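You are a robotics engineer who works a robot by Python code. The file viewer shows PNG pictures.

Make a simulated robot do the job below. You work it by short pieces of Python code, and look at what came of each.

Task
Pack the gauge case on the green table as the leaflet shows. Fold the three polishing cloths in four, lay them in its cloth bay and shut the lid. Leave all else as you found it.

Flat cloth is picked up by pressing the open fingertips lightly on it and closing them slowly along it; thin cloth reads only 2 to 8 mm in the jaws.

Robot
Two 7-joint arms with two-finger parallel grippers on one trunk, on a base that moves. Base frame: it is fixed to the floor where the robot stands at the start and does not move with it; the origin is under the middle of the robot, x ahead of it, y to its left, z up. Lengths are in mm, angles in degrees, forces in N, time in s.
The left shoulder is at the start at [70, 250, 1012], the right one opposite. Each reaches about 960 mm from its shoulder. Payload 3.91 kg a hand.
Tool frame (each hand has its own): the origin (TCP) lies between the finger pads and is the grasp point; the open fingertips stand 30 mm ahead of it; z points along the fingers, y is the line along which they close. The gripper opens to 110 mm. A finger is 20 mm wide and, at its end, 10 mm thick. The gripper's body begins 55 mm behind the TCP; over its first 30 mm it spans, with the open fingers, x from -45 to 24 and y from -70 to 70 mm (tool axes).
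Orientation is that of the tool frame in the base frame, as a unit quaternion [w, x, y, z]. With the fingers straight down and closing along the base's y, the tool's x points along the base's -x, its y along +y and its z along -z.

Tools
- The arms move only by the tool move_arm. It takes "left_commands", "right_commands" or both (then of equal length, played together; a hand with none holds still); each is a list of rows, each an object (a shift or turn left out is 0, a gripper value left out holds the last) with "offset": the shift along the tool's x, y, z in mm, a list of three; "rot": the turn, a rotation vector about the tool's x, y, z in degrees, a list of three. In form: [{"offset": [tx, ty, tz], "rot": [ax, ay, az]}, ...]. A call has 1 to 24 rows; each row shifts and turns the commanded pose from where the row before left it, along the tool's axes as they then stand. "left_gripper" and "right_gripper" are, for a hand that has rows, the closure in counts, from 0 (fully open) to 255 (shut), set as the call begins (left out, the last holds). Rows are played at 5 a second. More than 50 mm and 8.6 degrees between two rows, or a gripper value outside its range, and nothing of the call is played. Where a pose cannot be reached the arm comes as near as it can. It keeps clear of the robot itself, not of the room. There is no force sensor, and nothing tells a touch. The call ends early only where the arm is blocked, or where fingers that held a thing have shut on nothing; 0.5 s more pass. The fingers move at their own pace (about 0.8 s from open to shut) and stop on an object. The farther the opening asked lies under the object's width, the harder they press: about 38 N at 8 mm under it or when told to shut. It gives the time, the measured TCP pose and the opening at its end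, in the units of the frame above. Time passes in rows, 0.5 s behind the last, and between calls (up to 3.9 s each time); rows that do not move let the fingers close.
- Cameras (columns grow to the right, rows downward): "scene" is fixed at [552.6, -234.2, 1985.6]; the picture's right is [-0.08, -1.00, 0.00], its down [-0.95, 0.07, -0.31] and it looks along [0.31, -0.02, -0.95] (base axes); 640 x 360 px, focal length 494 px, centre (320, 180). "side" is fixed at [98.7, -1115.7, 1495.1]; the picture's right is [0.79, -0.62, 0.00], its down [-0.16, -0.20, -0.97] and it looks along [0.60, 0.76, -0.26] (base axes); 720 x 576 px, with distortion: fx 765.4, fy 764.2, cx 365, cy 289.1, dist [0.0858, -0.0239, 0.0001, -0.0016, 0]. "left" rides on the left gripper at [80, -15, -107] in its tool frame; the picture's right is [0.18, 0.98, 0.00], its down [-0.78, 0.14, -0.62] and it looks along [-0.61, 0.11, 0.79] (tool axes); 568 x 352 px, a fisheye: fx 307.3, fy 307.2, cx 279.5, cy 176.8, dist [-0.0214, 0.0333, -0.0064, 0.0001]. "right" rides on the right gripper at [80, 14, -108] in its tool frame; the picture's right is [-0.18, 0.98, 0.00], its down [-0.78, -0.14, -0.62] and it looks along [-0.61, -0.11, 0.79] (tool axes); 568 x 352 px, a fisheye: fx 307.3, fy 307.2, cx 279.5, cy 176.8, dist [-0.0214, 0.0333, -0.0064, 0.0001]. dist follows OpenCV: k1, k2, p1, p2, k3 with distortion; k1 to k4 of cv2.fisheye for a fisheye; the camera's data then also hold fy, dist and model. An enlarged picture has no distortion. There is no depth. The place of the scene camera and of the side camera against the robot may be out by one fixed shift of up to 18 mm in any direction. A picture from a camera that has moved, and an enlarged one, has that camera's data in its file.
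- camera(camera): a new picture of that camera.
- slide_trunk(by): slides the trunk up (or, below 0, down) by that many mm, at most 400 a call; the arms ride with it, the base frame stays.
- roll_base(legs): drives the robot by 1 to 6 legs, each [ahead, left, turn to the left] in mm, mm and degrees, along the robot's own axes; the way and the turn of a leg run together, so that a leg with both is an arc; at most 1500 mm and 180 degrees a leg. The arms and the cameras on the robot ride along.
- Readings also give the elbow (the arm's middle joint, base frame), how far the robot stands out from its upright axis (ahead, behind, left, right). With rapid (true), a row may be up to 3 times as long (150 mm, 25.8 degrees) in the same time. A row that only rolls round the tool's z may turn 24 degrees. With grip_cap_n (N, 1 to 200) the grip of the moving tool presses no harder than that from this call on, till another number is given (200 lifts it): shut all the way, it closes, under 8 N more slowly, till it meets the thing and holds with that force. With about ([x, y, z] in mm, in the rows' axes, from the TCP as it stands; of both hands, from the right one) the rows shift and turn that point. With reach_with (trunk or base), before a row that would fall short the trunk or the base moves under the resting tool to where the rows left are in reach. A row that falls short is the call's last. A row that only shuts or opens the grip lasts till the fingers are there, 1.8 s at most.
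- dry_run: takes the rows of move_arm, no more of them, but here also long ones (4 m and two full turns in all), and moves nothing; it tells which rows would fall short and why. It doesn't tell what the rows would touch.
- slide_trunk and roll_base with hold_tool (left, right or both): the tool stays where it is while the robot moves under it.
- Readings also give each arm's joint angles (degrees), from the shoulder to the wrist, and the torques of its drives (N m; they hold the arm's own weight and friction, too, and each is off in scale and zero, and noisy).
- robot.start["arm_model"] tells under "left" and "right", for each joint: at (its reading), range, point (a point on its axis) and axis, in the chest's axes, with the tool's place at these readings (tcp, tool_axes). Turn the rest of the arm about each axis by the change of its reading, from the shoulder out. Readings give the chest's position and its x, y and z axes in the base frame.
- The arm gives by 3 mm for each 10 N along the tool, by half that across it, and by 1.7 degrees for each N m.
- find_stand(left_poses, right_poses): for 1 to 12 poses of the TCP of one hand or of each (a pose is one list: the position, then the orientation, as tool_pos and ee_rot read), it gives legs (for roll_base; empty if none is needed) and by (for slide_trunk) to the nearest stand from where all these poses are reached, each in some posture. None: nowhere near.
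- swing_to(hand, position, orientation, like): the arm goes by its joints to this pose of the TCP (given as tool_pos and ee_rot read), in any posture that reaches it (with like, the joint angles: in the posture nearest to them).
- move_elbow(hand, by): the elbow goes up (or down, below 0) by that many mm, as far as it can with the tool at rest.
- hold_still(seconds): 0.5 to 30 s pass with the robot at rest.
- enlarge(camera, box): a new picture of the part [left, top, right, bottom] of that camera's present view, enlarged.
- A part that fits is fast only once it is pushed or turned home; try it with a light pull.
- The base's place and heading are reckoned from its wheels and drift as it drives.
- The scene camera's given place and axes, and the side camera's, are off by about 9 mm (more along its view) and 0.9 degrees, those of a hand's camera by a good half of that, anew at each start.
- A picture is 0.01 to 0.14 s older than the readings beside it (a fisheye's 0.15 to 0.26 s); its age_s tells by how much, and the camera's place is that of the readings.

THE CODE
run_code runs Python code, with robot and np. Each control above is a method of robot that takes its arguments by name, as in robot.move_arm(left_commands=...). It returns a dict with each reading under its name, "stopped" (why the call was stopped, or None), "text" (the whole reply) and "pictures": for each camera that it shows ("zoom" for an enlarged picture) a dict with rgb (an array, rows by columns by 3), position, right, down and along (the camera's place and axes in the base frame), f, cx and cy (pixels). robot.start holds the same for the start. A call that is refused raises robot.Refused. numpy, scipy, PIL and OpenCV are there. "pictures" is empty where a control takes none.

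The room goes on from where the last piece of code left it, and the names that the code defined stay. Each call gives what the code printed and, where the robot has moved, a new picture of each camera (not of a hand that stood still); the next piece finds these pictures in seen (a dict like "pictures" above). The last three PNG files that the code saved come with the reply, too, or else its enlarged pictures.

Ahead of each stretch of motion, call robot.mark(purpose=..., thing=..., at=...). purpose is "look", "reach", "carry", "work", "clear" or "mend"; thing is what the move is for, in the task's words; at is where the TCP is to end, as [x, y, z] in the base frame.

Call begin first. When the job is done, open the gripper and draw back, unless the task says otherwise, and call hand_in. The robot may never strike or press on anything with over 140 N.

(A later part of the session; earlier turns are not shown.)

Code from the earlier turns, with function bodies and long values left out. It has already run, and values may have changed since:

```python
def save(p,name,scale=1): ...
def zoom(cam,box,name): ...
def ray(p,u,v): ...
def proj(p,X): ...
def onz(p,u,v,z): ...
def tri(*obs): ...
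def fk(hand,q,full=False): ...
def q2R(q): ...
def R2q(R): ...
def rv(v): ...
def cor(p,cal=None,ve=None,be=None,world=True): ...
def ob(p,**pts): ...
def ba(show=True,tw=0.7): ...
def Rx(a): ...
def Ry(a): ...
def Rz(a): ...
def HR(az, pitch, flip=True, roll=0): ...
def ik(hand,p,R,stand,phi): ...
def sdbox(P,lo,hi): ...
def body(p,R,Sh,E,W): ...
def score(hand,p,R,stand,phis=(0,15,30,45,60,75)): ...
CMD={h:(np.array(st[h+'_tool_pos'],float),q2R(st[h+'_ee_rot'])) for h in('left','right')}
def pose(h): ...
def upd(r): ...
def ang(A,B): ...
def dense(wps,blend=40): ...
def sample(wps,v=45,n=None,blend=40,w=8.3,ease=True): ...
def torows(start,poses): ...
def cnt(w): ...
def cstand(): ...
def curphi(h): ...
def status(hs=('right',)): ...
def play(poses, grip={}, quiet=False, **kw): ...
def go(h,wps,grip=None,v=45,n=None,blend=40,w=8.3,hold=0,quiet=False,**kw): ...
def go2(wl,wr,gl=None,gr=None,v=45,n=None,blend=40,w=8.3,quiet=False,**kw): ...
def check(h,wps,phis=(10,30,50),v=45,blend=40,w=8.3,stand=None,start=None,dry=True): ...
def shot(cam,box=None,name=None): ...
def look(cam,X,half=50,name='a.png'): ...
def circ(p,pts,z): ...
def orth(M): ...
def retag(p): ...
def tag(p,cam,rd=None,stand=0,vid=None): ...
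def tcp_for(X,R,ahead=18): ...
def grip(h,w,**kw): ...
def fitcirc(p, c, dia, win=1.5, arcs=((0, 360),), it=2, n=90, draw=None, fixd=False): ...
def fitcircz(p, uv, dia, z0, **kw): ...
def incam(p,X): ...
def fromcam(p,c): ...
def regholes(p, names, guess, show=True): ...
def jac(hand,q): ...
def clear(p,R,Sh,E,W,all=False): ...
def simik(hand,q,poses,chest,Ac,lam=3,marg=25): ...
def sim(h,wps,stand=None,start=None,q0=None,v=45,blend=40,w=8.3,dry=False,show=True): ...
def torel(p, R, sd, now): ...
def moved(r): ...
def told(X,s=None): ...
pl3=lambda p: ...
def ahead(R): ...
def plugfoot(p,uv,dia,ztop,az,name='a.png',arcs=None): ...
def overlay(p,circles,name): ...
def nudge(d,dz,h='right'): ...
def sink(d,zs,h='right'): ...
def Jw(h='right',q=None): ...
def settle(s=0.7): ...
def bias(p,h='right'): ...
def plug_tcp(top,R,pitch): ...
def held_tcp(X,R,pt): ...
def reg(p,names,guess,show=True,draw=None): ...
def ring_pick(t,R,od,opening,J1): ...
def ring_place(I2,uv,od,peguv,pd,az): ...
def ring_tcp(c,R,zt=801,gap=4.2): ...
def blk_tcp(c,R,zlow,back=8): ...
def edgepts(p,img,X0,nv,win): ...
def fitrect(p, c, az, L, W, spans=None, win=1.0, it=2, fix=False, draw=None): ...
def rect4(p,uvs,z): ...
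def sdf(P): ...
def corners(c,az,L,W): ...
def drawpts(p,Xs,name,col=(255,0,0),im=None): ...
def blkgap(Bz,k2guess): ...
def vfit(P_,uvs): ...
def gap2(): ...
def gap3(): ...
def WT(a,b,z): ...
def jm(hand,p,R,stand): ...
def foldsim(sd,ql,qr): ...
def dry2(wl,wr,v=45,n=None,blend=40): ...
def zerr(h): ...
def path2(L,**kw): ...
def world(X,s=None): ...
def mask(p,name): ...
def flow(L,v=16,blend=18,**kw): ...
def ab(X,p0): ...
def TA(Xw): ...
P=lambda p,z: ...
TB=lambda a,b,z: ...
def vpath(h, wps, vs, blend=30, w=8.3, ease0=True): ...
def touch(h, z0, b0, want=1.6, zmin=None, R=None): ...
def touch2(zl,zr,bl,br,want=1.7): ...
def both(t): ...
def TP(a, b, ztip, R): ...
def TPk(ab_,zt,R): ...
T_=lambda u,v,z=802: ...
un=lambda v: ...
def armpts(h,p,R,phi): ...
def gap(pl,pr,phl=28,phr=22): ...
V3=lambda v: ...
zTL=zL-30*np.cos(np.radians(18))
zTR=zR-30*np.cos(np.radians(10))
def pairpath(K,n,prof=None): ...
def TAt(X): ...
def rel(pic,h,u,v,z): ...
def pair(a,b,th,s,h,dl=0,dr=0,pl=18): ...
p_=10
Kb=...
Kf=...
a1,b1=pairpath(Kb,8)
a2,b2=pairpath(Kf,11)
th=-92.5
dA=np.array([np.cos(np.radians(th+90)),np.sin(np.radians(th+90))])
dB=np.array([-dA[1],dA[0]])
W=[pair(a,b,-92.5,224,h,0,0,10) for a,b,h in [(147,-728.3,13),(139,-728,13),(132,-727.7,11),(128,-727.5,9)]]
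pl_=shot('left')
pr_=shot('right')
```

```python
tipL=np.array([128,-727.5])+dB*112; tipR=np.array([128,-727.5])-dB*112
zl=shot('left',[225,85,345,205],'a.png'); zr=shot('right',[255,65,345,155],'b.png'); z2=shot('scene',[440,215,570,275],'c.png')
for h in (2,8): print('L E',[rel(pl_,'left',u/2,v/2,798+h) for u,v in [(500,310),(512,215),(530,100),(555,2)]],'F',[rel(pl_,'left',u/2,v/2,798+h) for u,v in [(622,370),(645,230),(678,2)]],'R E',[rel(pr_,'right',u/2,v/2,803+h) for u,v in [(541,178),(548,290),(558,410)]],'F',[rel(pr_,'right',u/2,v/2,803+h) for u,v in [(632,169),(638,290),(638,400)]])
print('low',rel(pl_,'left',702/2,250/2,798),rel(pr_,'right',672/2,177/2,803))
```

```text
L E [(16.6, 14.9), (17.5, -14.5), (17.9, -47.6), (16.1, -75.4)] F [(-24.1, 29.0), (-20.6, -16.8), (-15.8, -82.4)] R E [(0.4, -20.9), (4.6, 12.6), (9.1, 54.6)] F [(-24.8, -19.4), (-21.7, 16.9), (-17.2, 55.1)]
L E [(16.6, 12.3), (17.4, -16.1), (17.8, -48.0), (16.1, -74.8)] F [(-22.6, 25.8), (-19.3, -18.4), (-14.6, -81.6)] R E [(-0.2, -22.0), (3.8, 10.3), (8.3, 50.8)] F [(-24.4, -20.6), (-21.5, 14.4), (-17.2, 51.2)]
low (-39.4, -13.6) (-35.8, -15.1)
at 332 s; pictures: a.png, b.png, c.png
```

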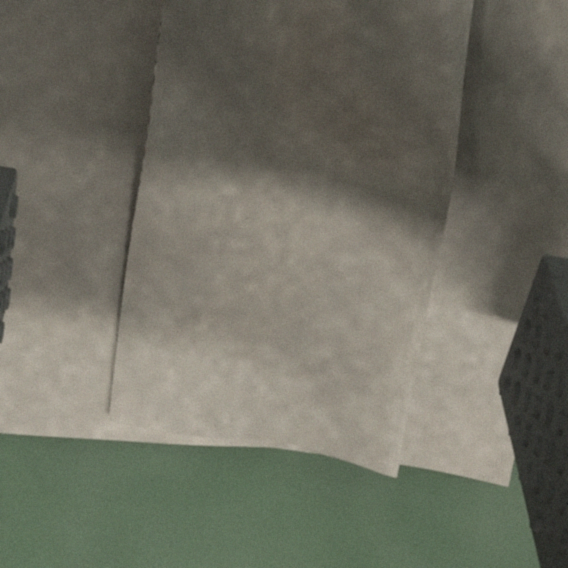

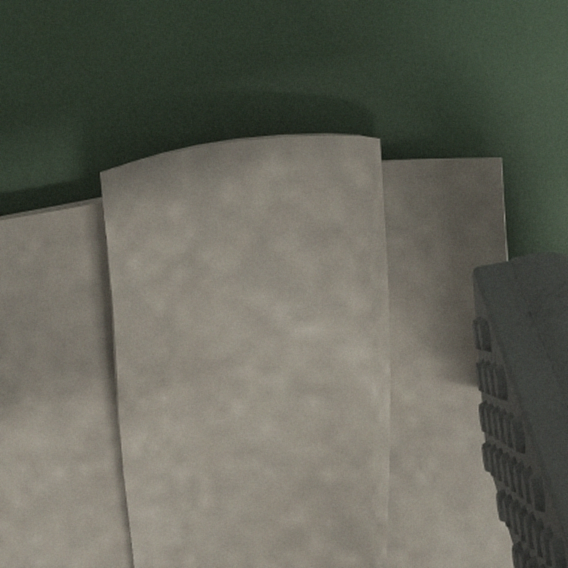

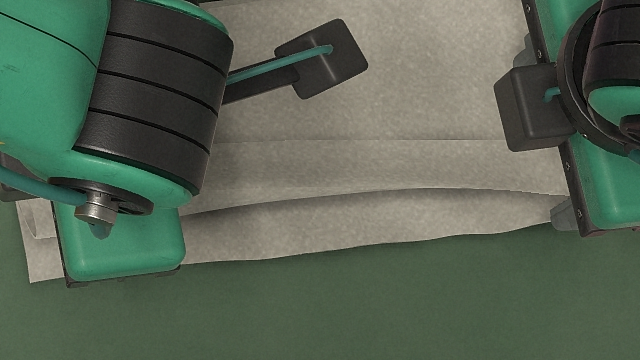

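```python
bl=zerr('left'); br=zerr('right'); print(bl,br)
RL=CMD['left'][1]; RR=CMD['right'][1]
def sc(h,d,z,db=0):
    tip=(tipL if h=='left' else tipR)+d*dA+db*dB; R_=RL if h=='left' else RR
    return (TPk(tip,(zTL if h=='left' else zTR)+z,R_),R_)
robot.mark(purpose='mend',thing='turned-back hem of the grey cloth',at=[float(x) for x in sc('left',-70,20)[0]])
play({'left':[sc('left',d,z,db) for d,z,db in [(-4,6,-2),(-7,2,-4),(-8,-0.5,-4),(-8,-1.8,-4)]],'right':[sc('right',d,z,db) for d,z,db in [(-10,7,2),(-19,3,4),(-22,0.3,4),(-22,-1.1,4)]]},quiet=True)
el=np.mean([zerr('left') for i in range(2)])-bl; er=np.mean([zerr('right') for i in range(2)])-br; print(el,er); status(['left','right'])
zl=shot('left',[195,85,315,205],'a.png'); zr=shot('right',[185,75,305,195],'b.png')
```

```text
0.32242083780681696 1.0961252933956303
0.9044049653136881 -0.018692824307549927
t 334.2 stopped None base [289.1, -467.0, -13.4] chest [294.2, -472.2, 1203.0]
left [ 729.1 -553.5  830.7] err [0.9 1.4 1.4] 0.34 open 61.9 q [92.5, 20.1, -123.1, 114.4, -107.7, 50.8, 25.2] elbow [815.7, -214.0, 1209.0] phi 22 tq [21.08, 1.56, 6.65, -0.79, 0.01, -0.22, -0.11]
right [ 720.6 -771.7  836. ] err [-0.  -0.5  0.9] 0.29 open 61.8 q [91.4, 37.0, -121.0, 114.3, -107.4, 71.4, 156.8] elbow [567.9, -1028.0, 1201.2] phi 20 tq [23.17, 0.87, 7.98, 0.73, -0.13, 0.22, -0.03]
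at 334 s; pictures: scene, right, left, side, a.png, b.png
```

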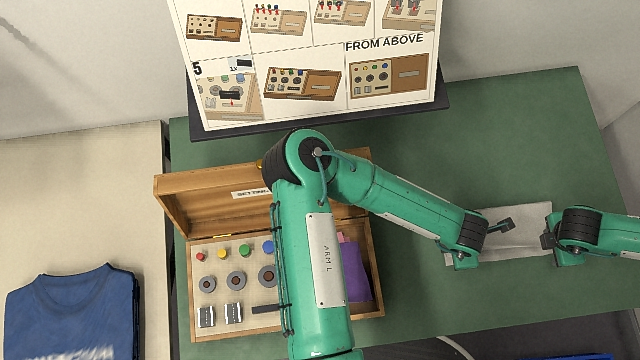

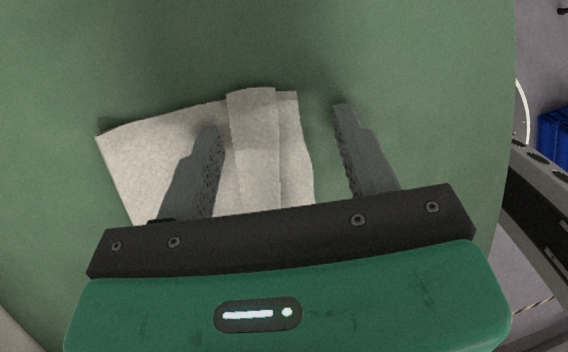

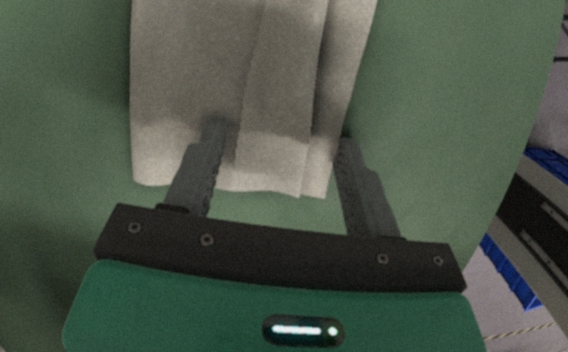

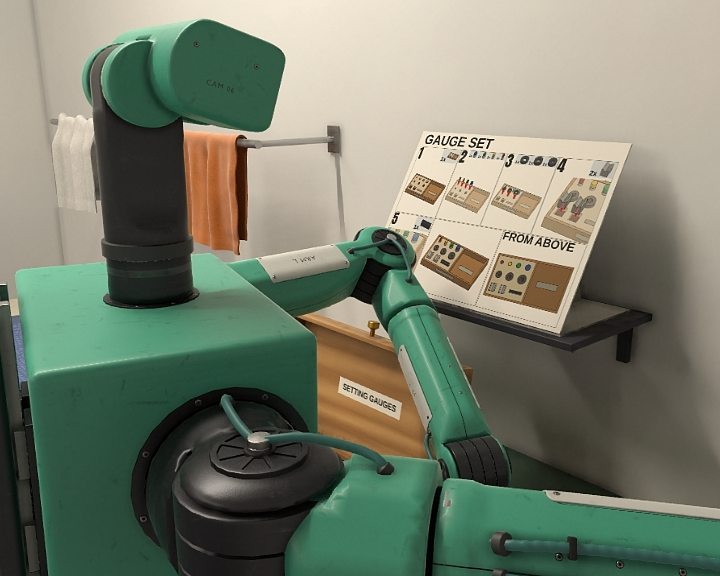

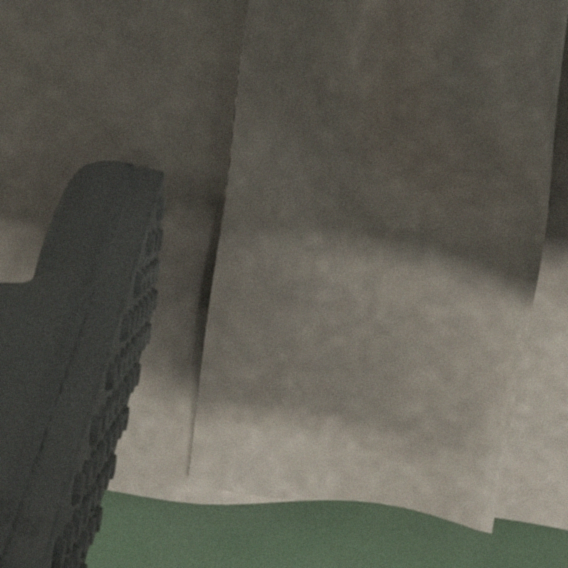

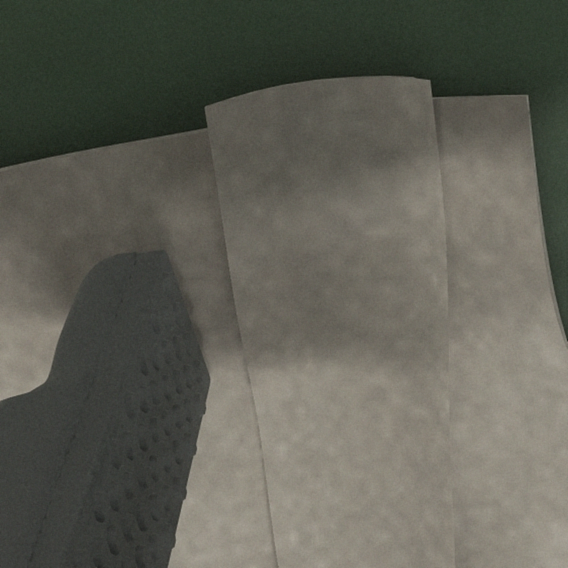

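```python
play({'right':[sc('right',-22,-2.4,4)]},quiet=True)
er=np.mean([zerr('right') for i in range(2)])-br; print(er); status(['right'])
zr=shot('right',[185,75,305,195],'b.png')
```

```text
1.098277535862394
t 334.6 stopped None base [289.1, -467.0, -13.4] chest [294.0, -472.0, 1203.1]
right [ 721.3 -771.8  835.8] err [ 0.7 -0.6  2. ] 0.44 open 61.6 q [91.4, 37.0, -121.0, 114.2, -107.4, 71.3, 156.8] elbow [567.9, -1028.0, 1201.2] phi 20 tq [22.42, 1.19, 6.7, 0.91, -0.28, 0.05, -0.03]
at 335 s; pictures: scene, side, b.png
```

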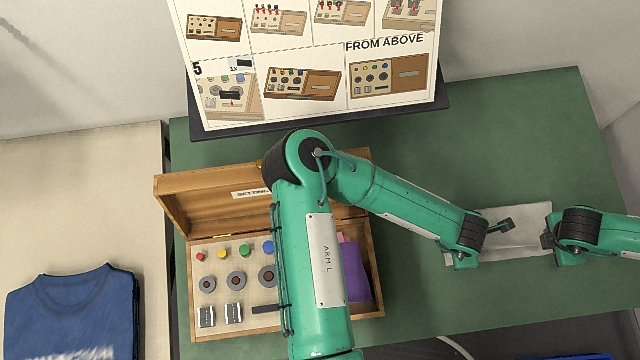

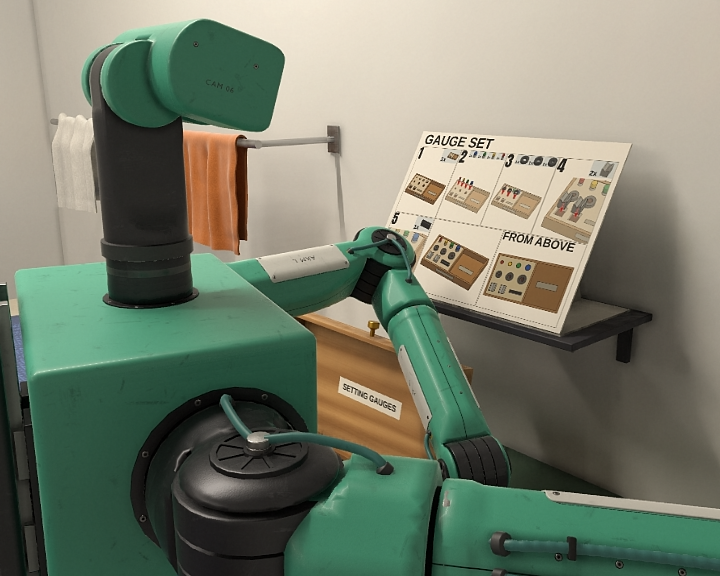

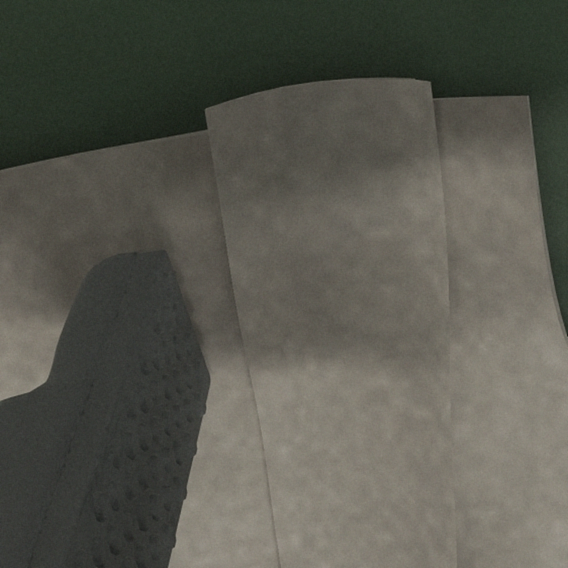

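```python
hl,hr=-0.4,-0.8
play({'left':[sc('left',d,hl,-4) for d in (-8,-11.5,-15.5)],'right':[sc('right',d,hr,4) for d in (-22,-25.5,-29.5)]})
zl=shot('left',[195,85,315,205],'a.png'); zr=shot('right',[185,75,305,195],'b.png')
```

```text
t 335.6 stopped None base [289.1, -467.0, -13.4] chest [294.5, -472.3, 1203.0]
left [ 721.  -553.9  831.4] err [0.3 1.2 0.7] 0.27 open 61.9 q [92.3, 19.9, -122.9, 115.3, -108.4, 51.3, 26.6] elbow [815.9, -215.9, 1208.0] phi 22 tq [22.84, 0.4, 7.29, -0.24, 0.07, -0.16, -0.15]
right [ 713.6 -772.   836.1] err [ 0.4 -0.6  0.7] 0.44 open 61.8 q [91.3, 37.6, -121.1, 115.6, -108.1, 71.6, 157.6] elbow [565.1, -1031.0, 1200.9] phi 20 tq [23.12, 0.94, 7.3, 1.85, -0.14, 0.22, -0.11]
at 336 s; pictures: scene, right, left, side, a.png, b.png
```

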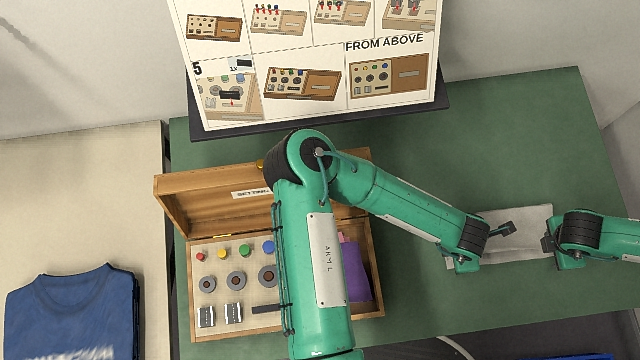

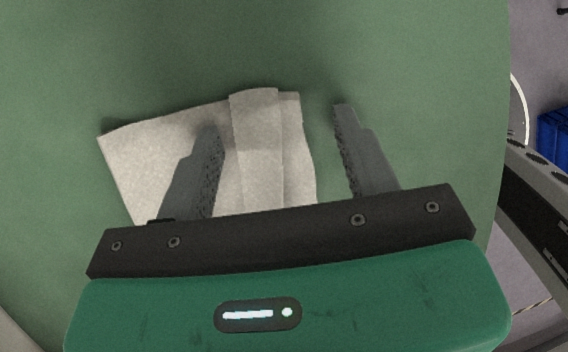

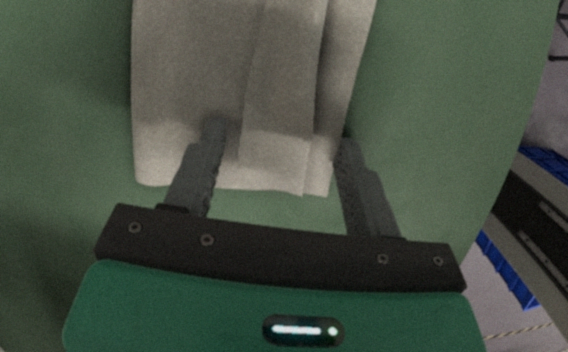

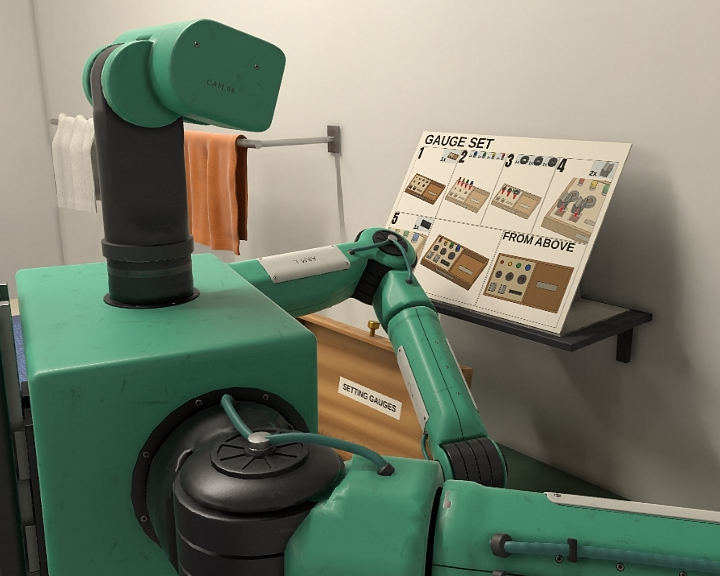

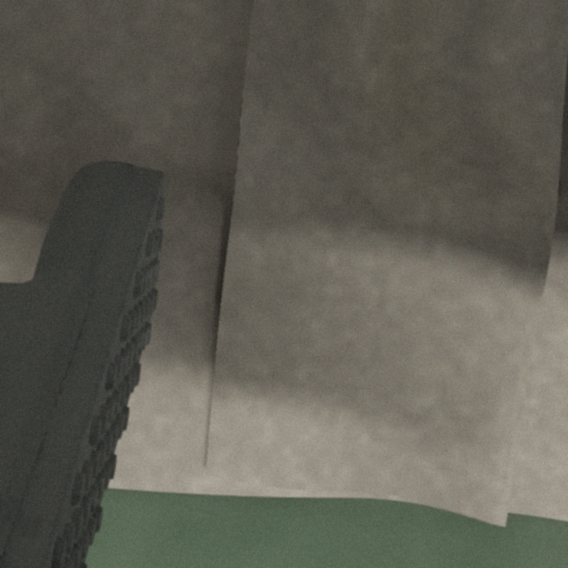

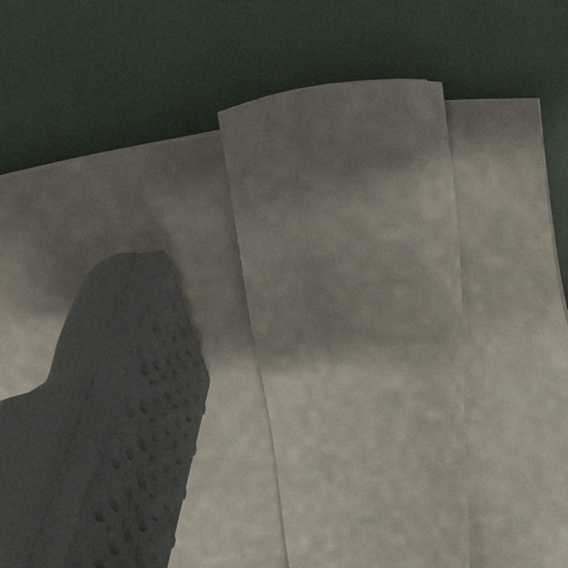

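```python
hl,hr=1.6,1.2
play({'left':[sc('left',d,hl,-4) for d in (-15.5,-19.5,-24)],'right':[sc('right',d,hr,4) for d in (-29.5,-33.5,-38)]})
zl=shot('left',[195,85,315,205],'a.png'); zr=shot('right',[185,75,305,195],'b.png')
```

```text
t 336.6 stopped None base [289.1, -467.0, -13.4] chest [294.4, -472.5, 1203.0]
left [ 712.3 -554.5  833. ] err [0.1 0.8 0.3] 0.1 open 61.9 q [92.2, 19.6, -122.7, 116.5, -109.3, 51.8, 28.2] elbow [816.2, -218.2, 1206.8] phi 21 tq [23.18, 0.96, 8.57, 0.33, -0.23, -0.18, -0.11]
right [ 705.  -772.5  837.8] err [ 0.3 -0.8  0.4] 0.28 open 61.8 q [91.5, 38.3, -121.2, 117.1, -108.5, 72.0, 158.5] elbow [561.0, -1034.0, 1201.2] phi 19 tq [23.47, 0.54, 8.28, 0.82, -0.1, 0.15, -0.05]
at 337 s; pictures: scene, right, left, side, a.png, b.png
```

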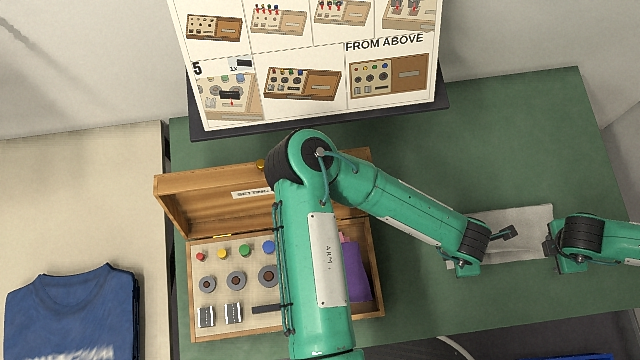

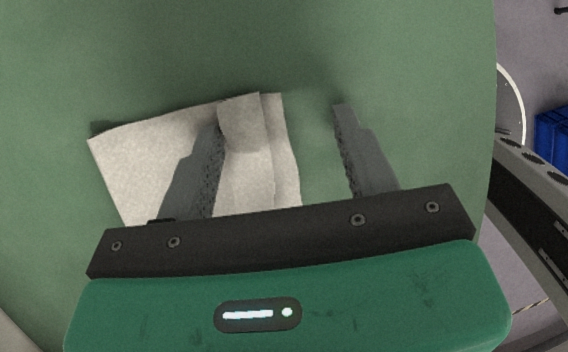

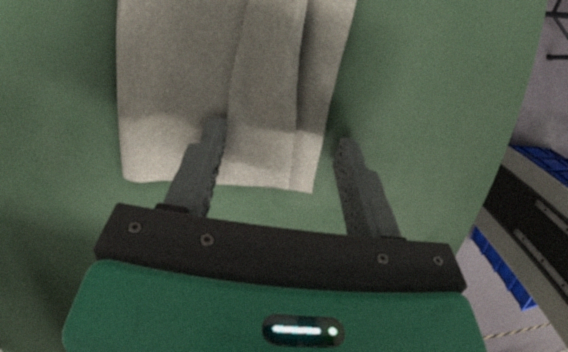

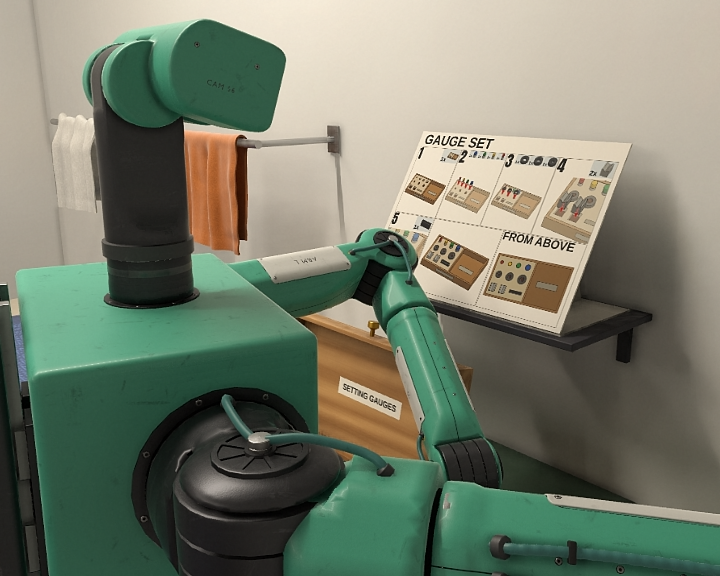

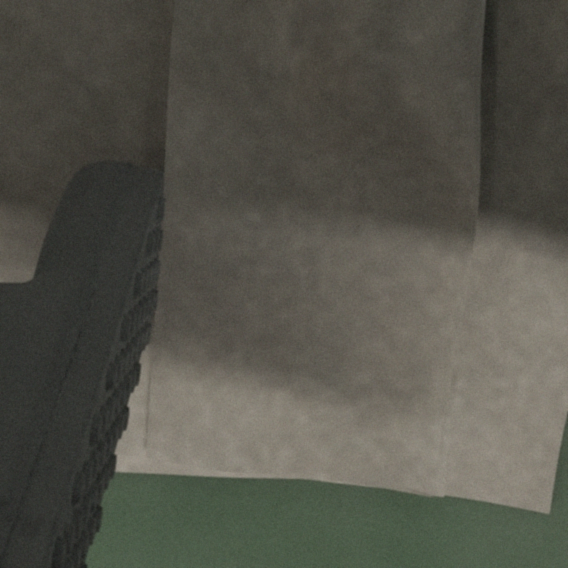

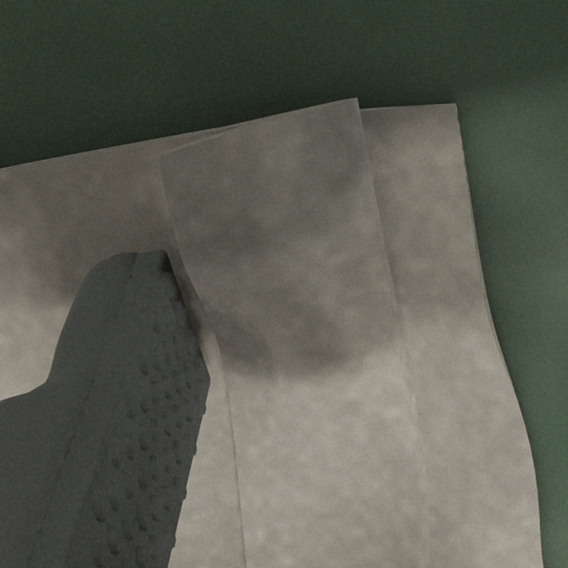

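```python
profR=[(1.5,0.5),(3.5,3.5),(6,8),(9,12.5),(14,16.5),(22,18.5),(32,18.5),(42,17),(52,16),(58,18)]
profL=[(2.5,0.2),(5,3),(8,8),(12,14),(18,20),(27,24),(39,25),(52,23),(64,20),(72,20)]
play({'left':[sc('left',-24-d,hl+z,-4) for d,z in profL],'right':[sc('right',-38-d,hr+z,4) for d,z in profR]}); settle(0.5)
pl_=shot('left'); pr_=shot('right'); save(pl_,'a.png',2); save(pr_,'b.png',2); zs=shot('scene',[420,180,640,310],'c.png')
```

```text
t 339.2 stopped None base [289.1, -467.0, -13.4] chest [294.1, -472.7, 1198.1]
left [ 640.6 -556.9  853.4] err [0.3 0.6 0.7] 0.13 open 61.9 q [92.7, 15.9, -120.7, 125.8, -114.1, 56.9, 41.9] elbow [817.0, -243.9, 1207.1] phi 19 tq [21.19, 0.21, 7.34, 0.32, -0.13, -0.23, 0.0]
right [ 646.7 -774.5  855.8] err [ 0.  -1.1  0.4] 0.4 open 61.8 q [90.7, 44.4, -119.2, 128.0, -111.9, 77.1, 163.0] elbow [527.9, -1060.1, 1193.0] phi 16 tq [21.85, 0.07, 6.94, 1.65, -0.02, 0.25, -0.08]
at 340 s; pictures: scene, right, left, side, a.png, b.png, c.png
```

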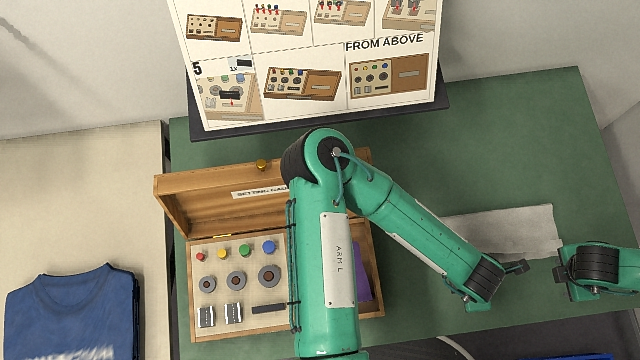

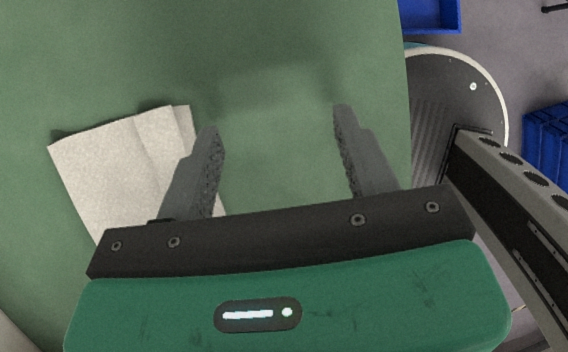

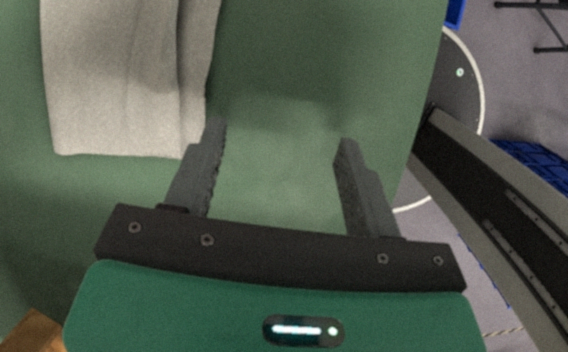

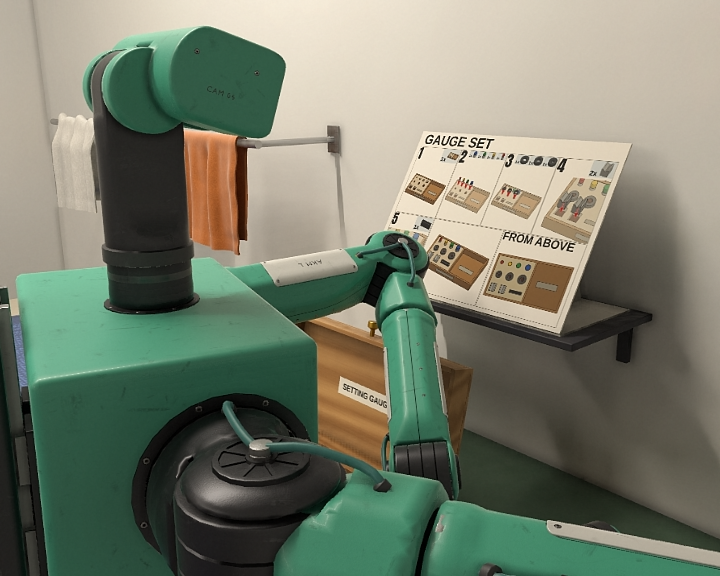

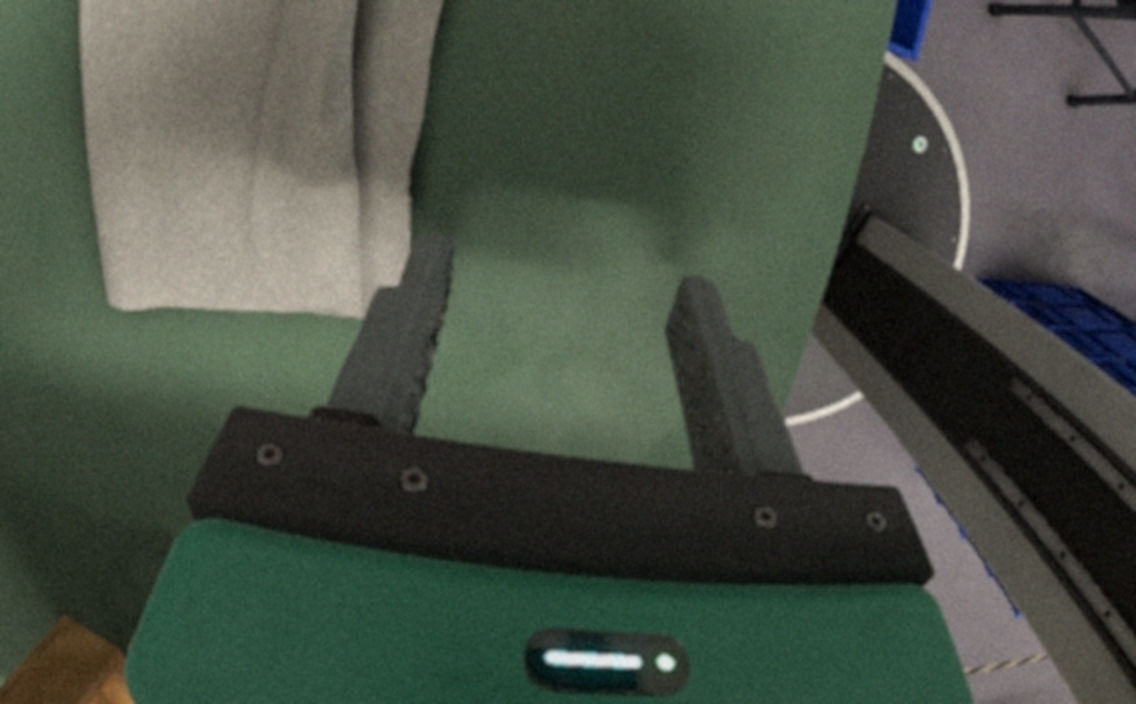

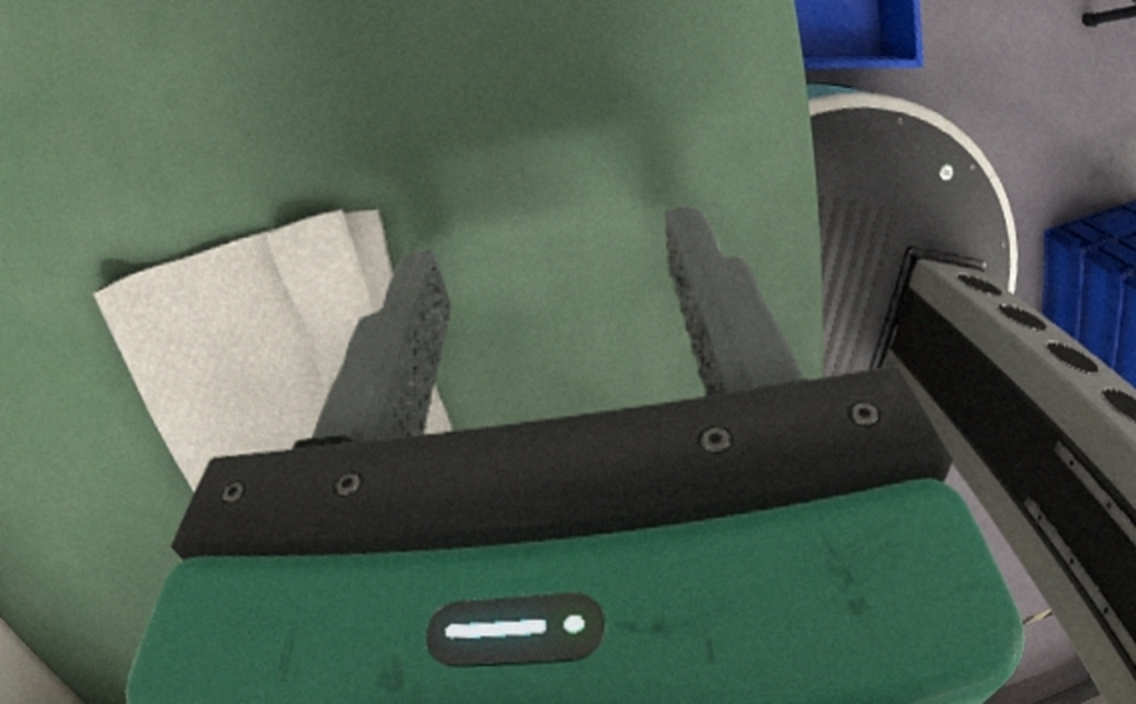

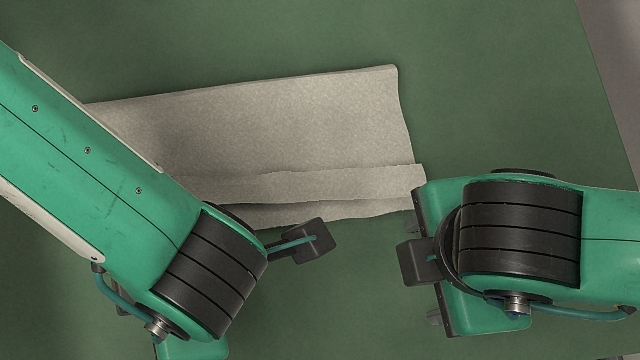

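```python
z2=shot('scene',[485,222,575,272],'c.png'); zr=shot('right',[115,90,225,200],'b.png'); zl=shot('left',[60,0,230,170],'a.png')
```

```text
at 340 s; pictures: c.png, b.png, a.png
```

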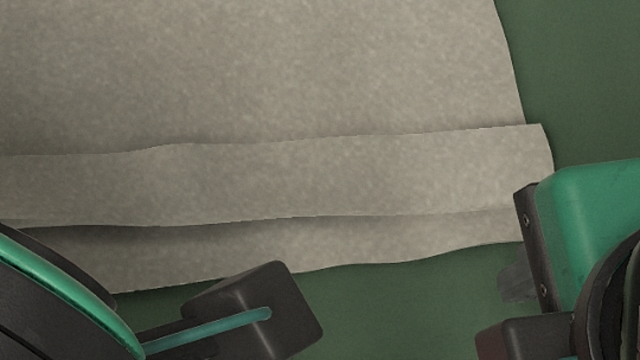

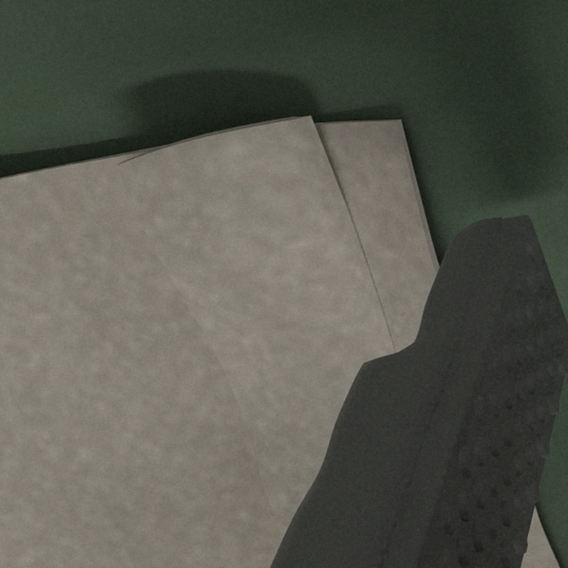

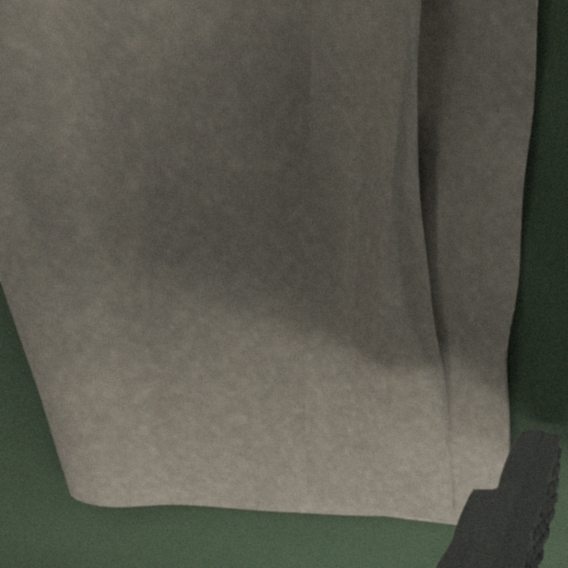

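```python
c=cor(z2)
def relS(u,v,z,tip):
    X=TA(onz(c,u,v,z))-tip; return (round(float(X@dA),1),round(float(X@dB),1))
print('E',[relS(u,v,811,tipR) for u,v in [(540,123),(470,129),(400,134),(300,139),(190,143),(100,153),(0,156)]])
print('F',[relS(u,v,807,tipR) for u,v in [(500,210),(400,215),(300,217),(190,225),(100,227)]])
print('low',[relS(u,v,803,tipR) for u,v in [(520,241),(400,261),(300,272),(130,291)]])
print('Rcam E',[rel(zr,'right',u,v,803+9) for u,v in [(118,164),(180,290),(275,515)]],'F',[rel(zr,'right',u,v,803+4) for u,v in [(311,116),(370,270)]],'low',rel(zr,'right',402,120,803))
print('Lcam E',[rel(zl,'left',u,v,798+3) for u,v in [(308,500),(305,400),(310,200),(312,10)]],'F',[rel(zl,'left',u,v,798+5) for u,v in [(455,515),(440,350),(417,150)]],'low',[rel(zl,'left',u,v,798) for u,v in [(509,420),(520,250)]])
```

```text
E [(-7.1, -20.7), (-6.9, 2.5), (-6.5, 25.7), (-5.2, 58.6), (-3.2, 94.7), (-3.8, 124.7), (-1.8, 157.6)]
F [(-33.6, -2.9), (-32.3, 29.9), (-30.0, 62.5), (-29.3, 98.8), (-27.2, 128.2)]
low [(-43.7, -8.9), (-46.5, 31.6), (-47.2, 64.8), (-48.2, 121.2)]
Rcam E [(-6.7, -17.2), (-7.8, 1.5), (-7.5, 39.2)] F [(-32.8, -18.1), (-33.3, 4.6)] low (-43.3, -14.6)
Lcam E [(6.6, 25.5), (5.4, -3.7), (0.9, -51.9), (-1.9, -88.1)] F [(-35.0, 22.3), (-30.0, -23.3), (-24.1, -66.5)] low [(-47.5, -6.6), (-47.5, -49.7)]
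at 340 s; pictures: none, as the robot has not moved
```

```python
robot.mark(purpose='mend',thing='turned-back hem of the grey cloth',at=[float(x) for x in sc('right',-88,13,18)[0]])
L=[(-84,22,7),(-62,24,12),(-42,22,16),(-32,14,18),(-30.5,6,18),(-31,2.2,18),(-36,2,18),(-41,2.2,18),(-46,3.5,18),(-51,7,18),(-56,11,18),(-63,14,18),(-71,15,18),(-80,14,18),(-88,13,18)]
play({'right':[sc('right',d,z,db) for d,z,db in L]}); settle(0.5)
pl_=shot('left'); pr_=shot('right'); save(pl_,'a.png',2); save(pr_,'b.png',2); zs=shot('scene',[440,195,600,285],'c.png')
```

```text
t 343.2 stopped None base [289.1, -467.0, -13.4] chest [294.2, -472.6, 1200.3]
right [ 654.5 -760.1  849.3] err [ 0.2 -0.9  0.1] 0.19 open 61.8 q [89.1, 41.6, -118.3, 126.2, -112.1, 77.2, 164.3] elbow [543.1, -1048.1, 1186.1] phi 15 tq [21.17, 0.71, 7.28, 2.29, -0.22, 0.11, -0.08]
at 344 s; pictures: scene, right, side, a.png, b.png, c.png
```

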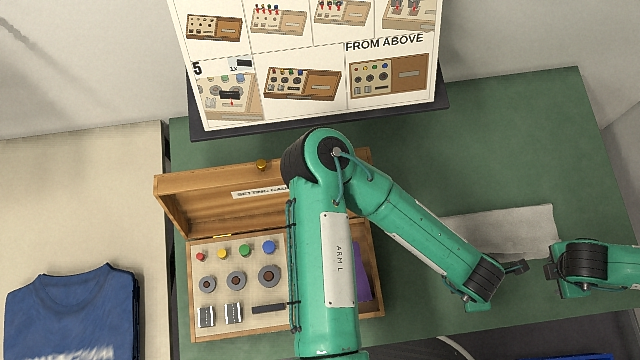

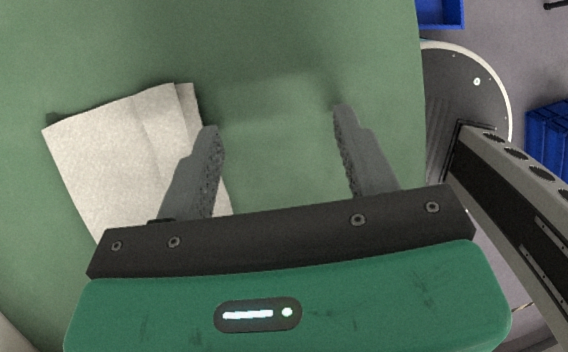

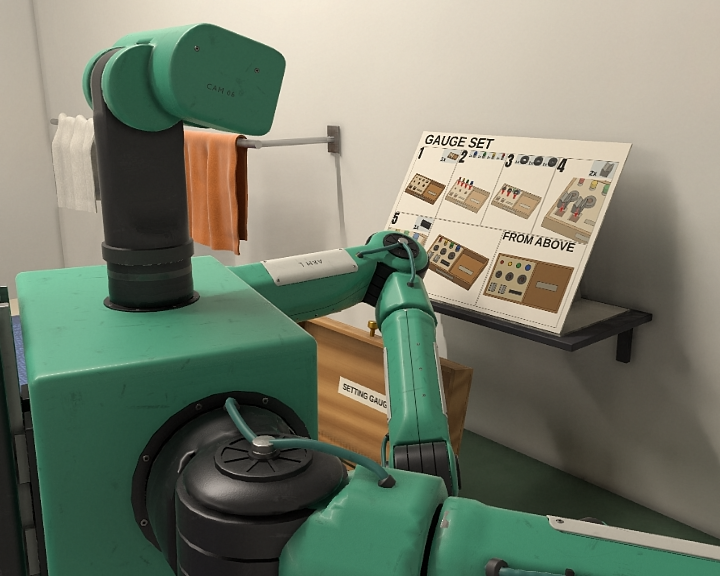

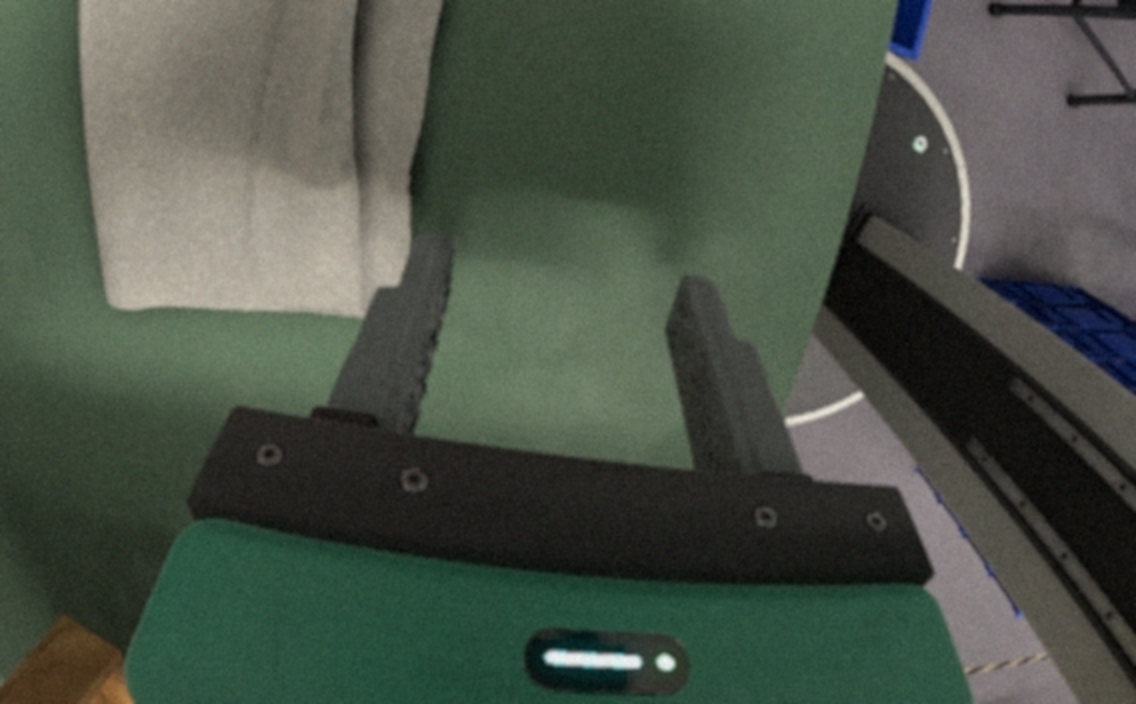

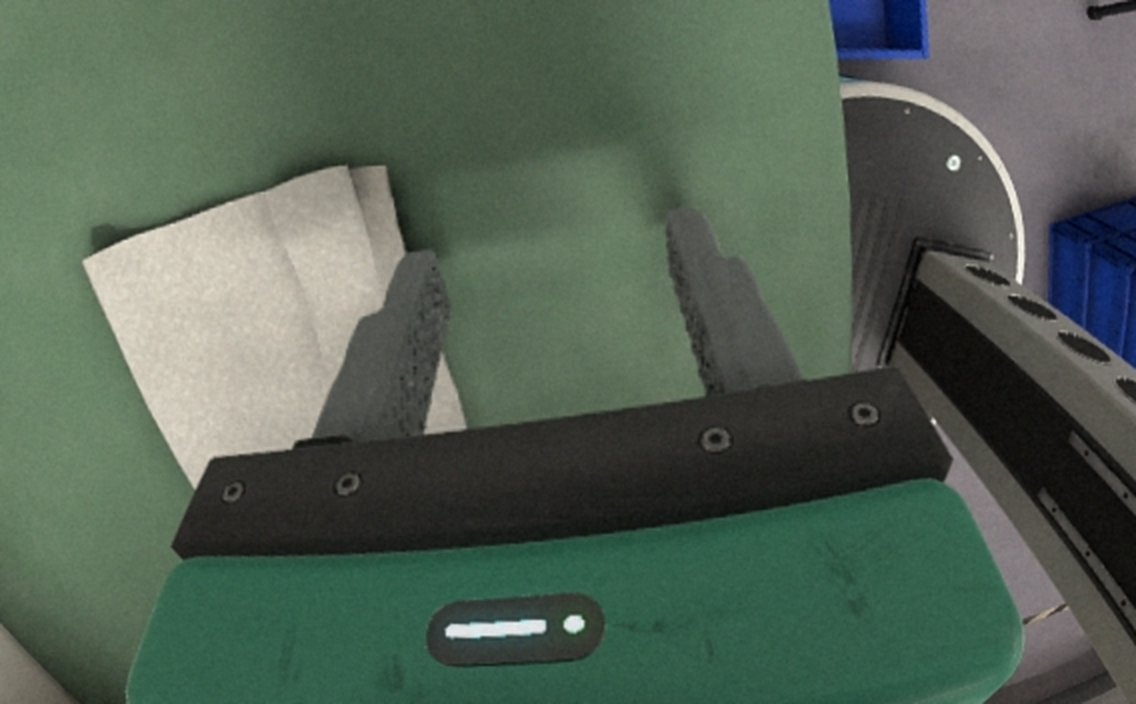

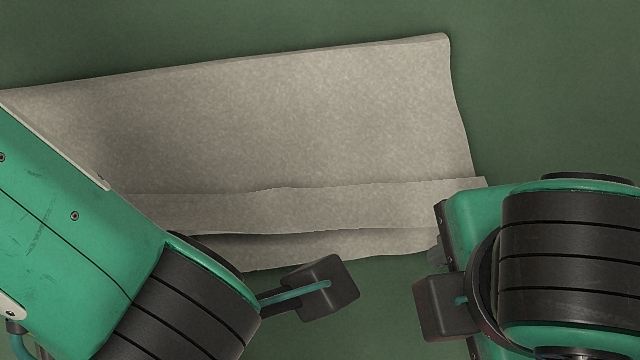

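```python
LR=[(-78,19,18),(-58,23,18),(-40,21,17),(-32,12,16),(-30.5,4,16),(-31,1.3,16),(-36,1.2,16),(-41,1.2,16),(-45,1.4,16)]
LL=[(-82,23,-5),(-54,24,-6),(-30,21,-7),(-20,12,-8),(-18.5,4,-8),(-19,1.2,-8),(-24,1.1,-8),(-29,1.1,-8),(-33,1.2,-8)]
play({'left':[sc('left',*x) for x in LL],'right':[sc('right',*x) for x in LR]})
zl=shot('left',[175,65,335,225],'a.png'); zr=shot('right',[175,50,335,210],'b.png'); zs=shot('scene',[440,195,600,285],'c.png')
```

```text
t 345.9 stopped None base [289.1, -467.0, -13.4] chest [294.6, -472.5, 1199.6]
left [ 704.5 -558.6  833.1] err [1.1 1.  0.8] 0.13 open 61.9 q [92.6, 18.6, -122.7, 117.2, -109.5, 52.0, 30.0] elbow [816.0, -225.2, 1207.0] phi 22 tq [22.52, 0.98, 7.41, 0.16, -0.33, -0.32, -0.05]
right [ 697.4 -760.2  837.6] err [ 0.1 -0.3 -0. ] 0.19 open 61.8 q [88.4, 38.7, -117.2, 118.6, -109.9, 75.6, 159.8] elbow [559.0, -1035.2, 1180.9] phi 16 tq [24.63, 0.6, 7.94, 1.97, -0.23, 0.23, 0.02]
at 346 s; pictures: scene, right, left, side, a.png, b.png, c.png
```

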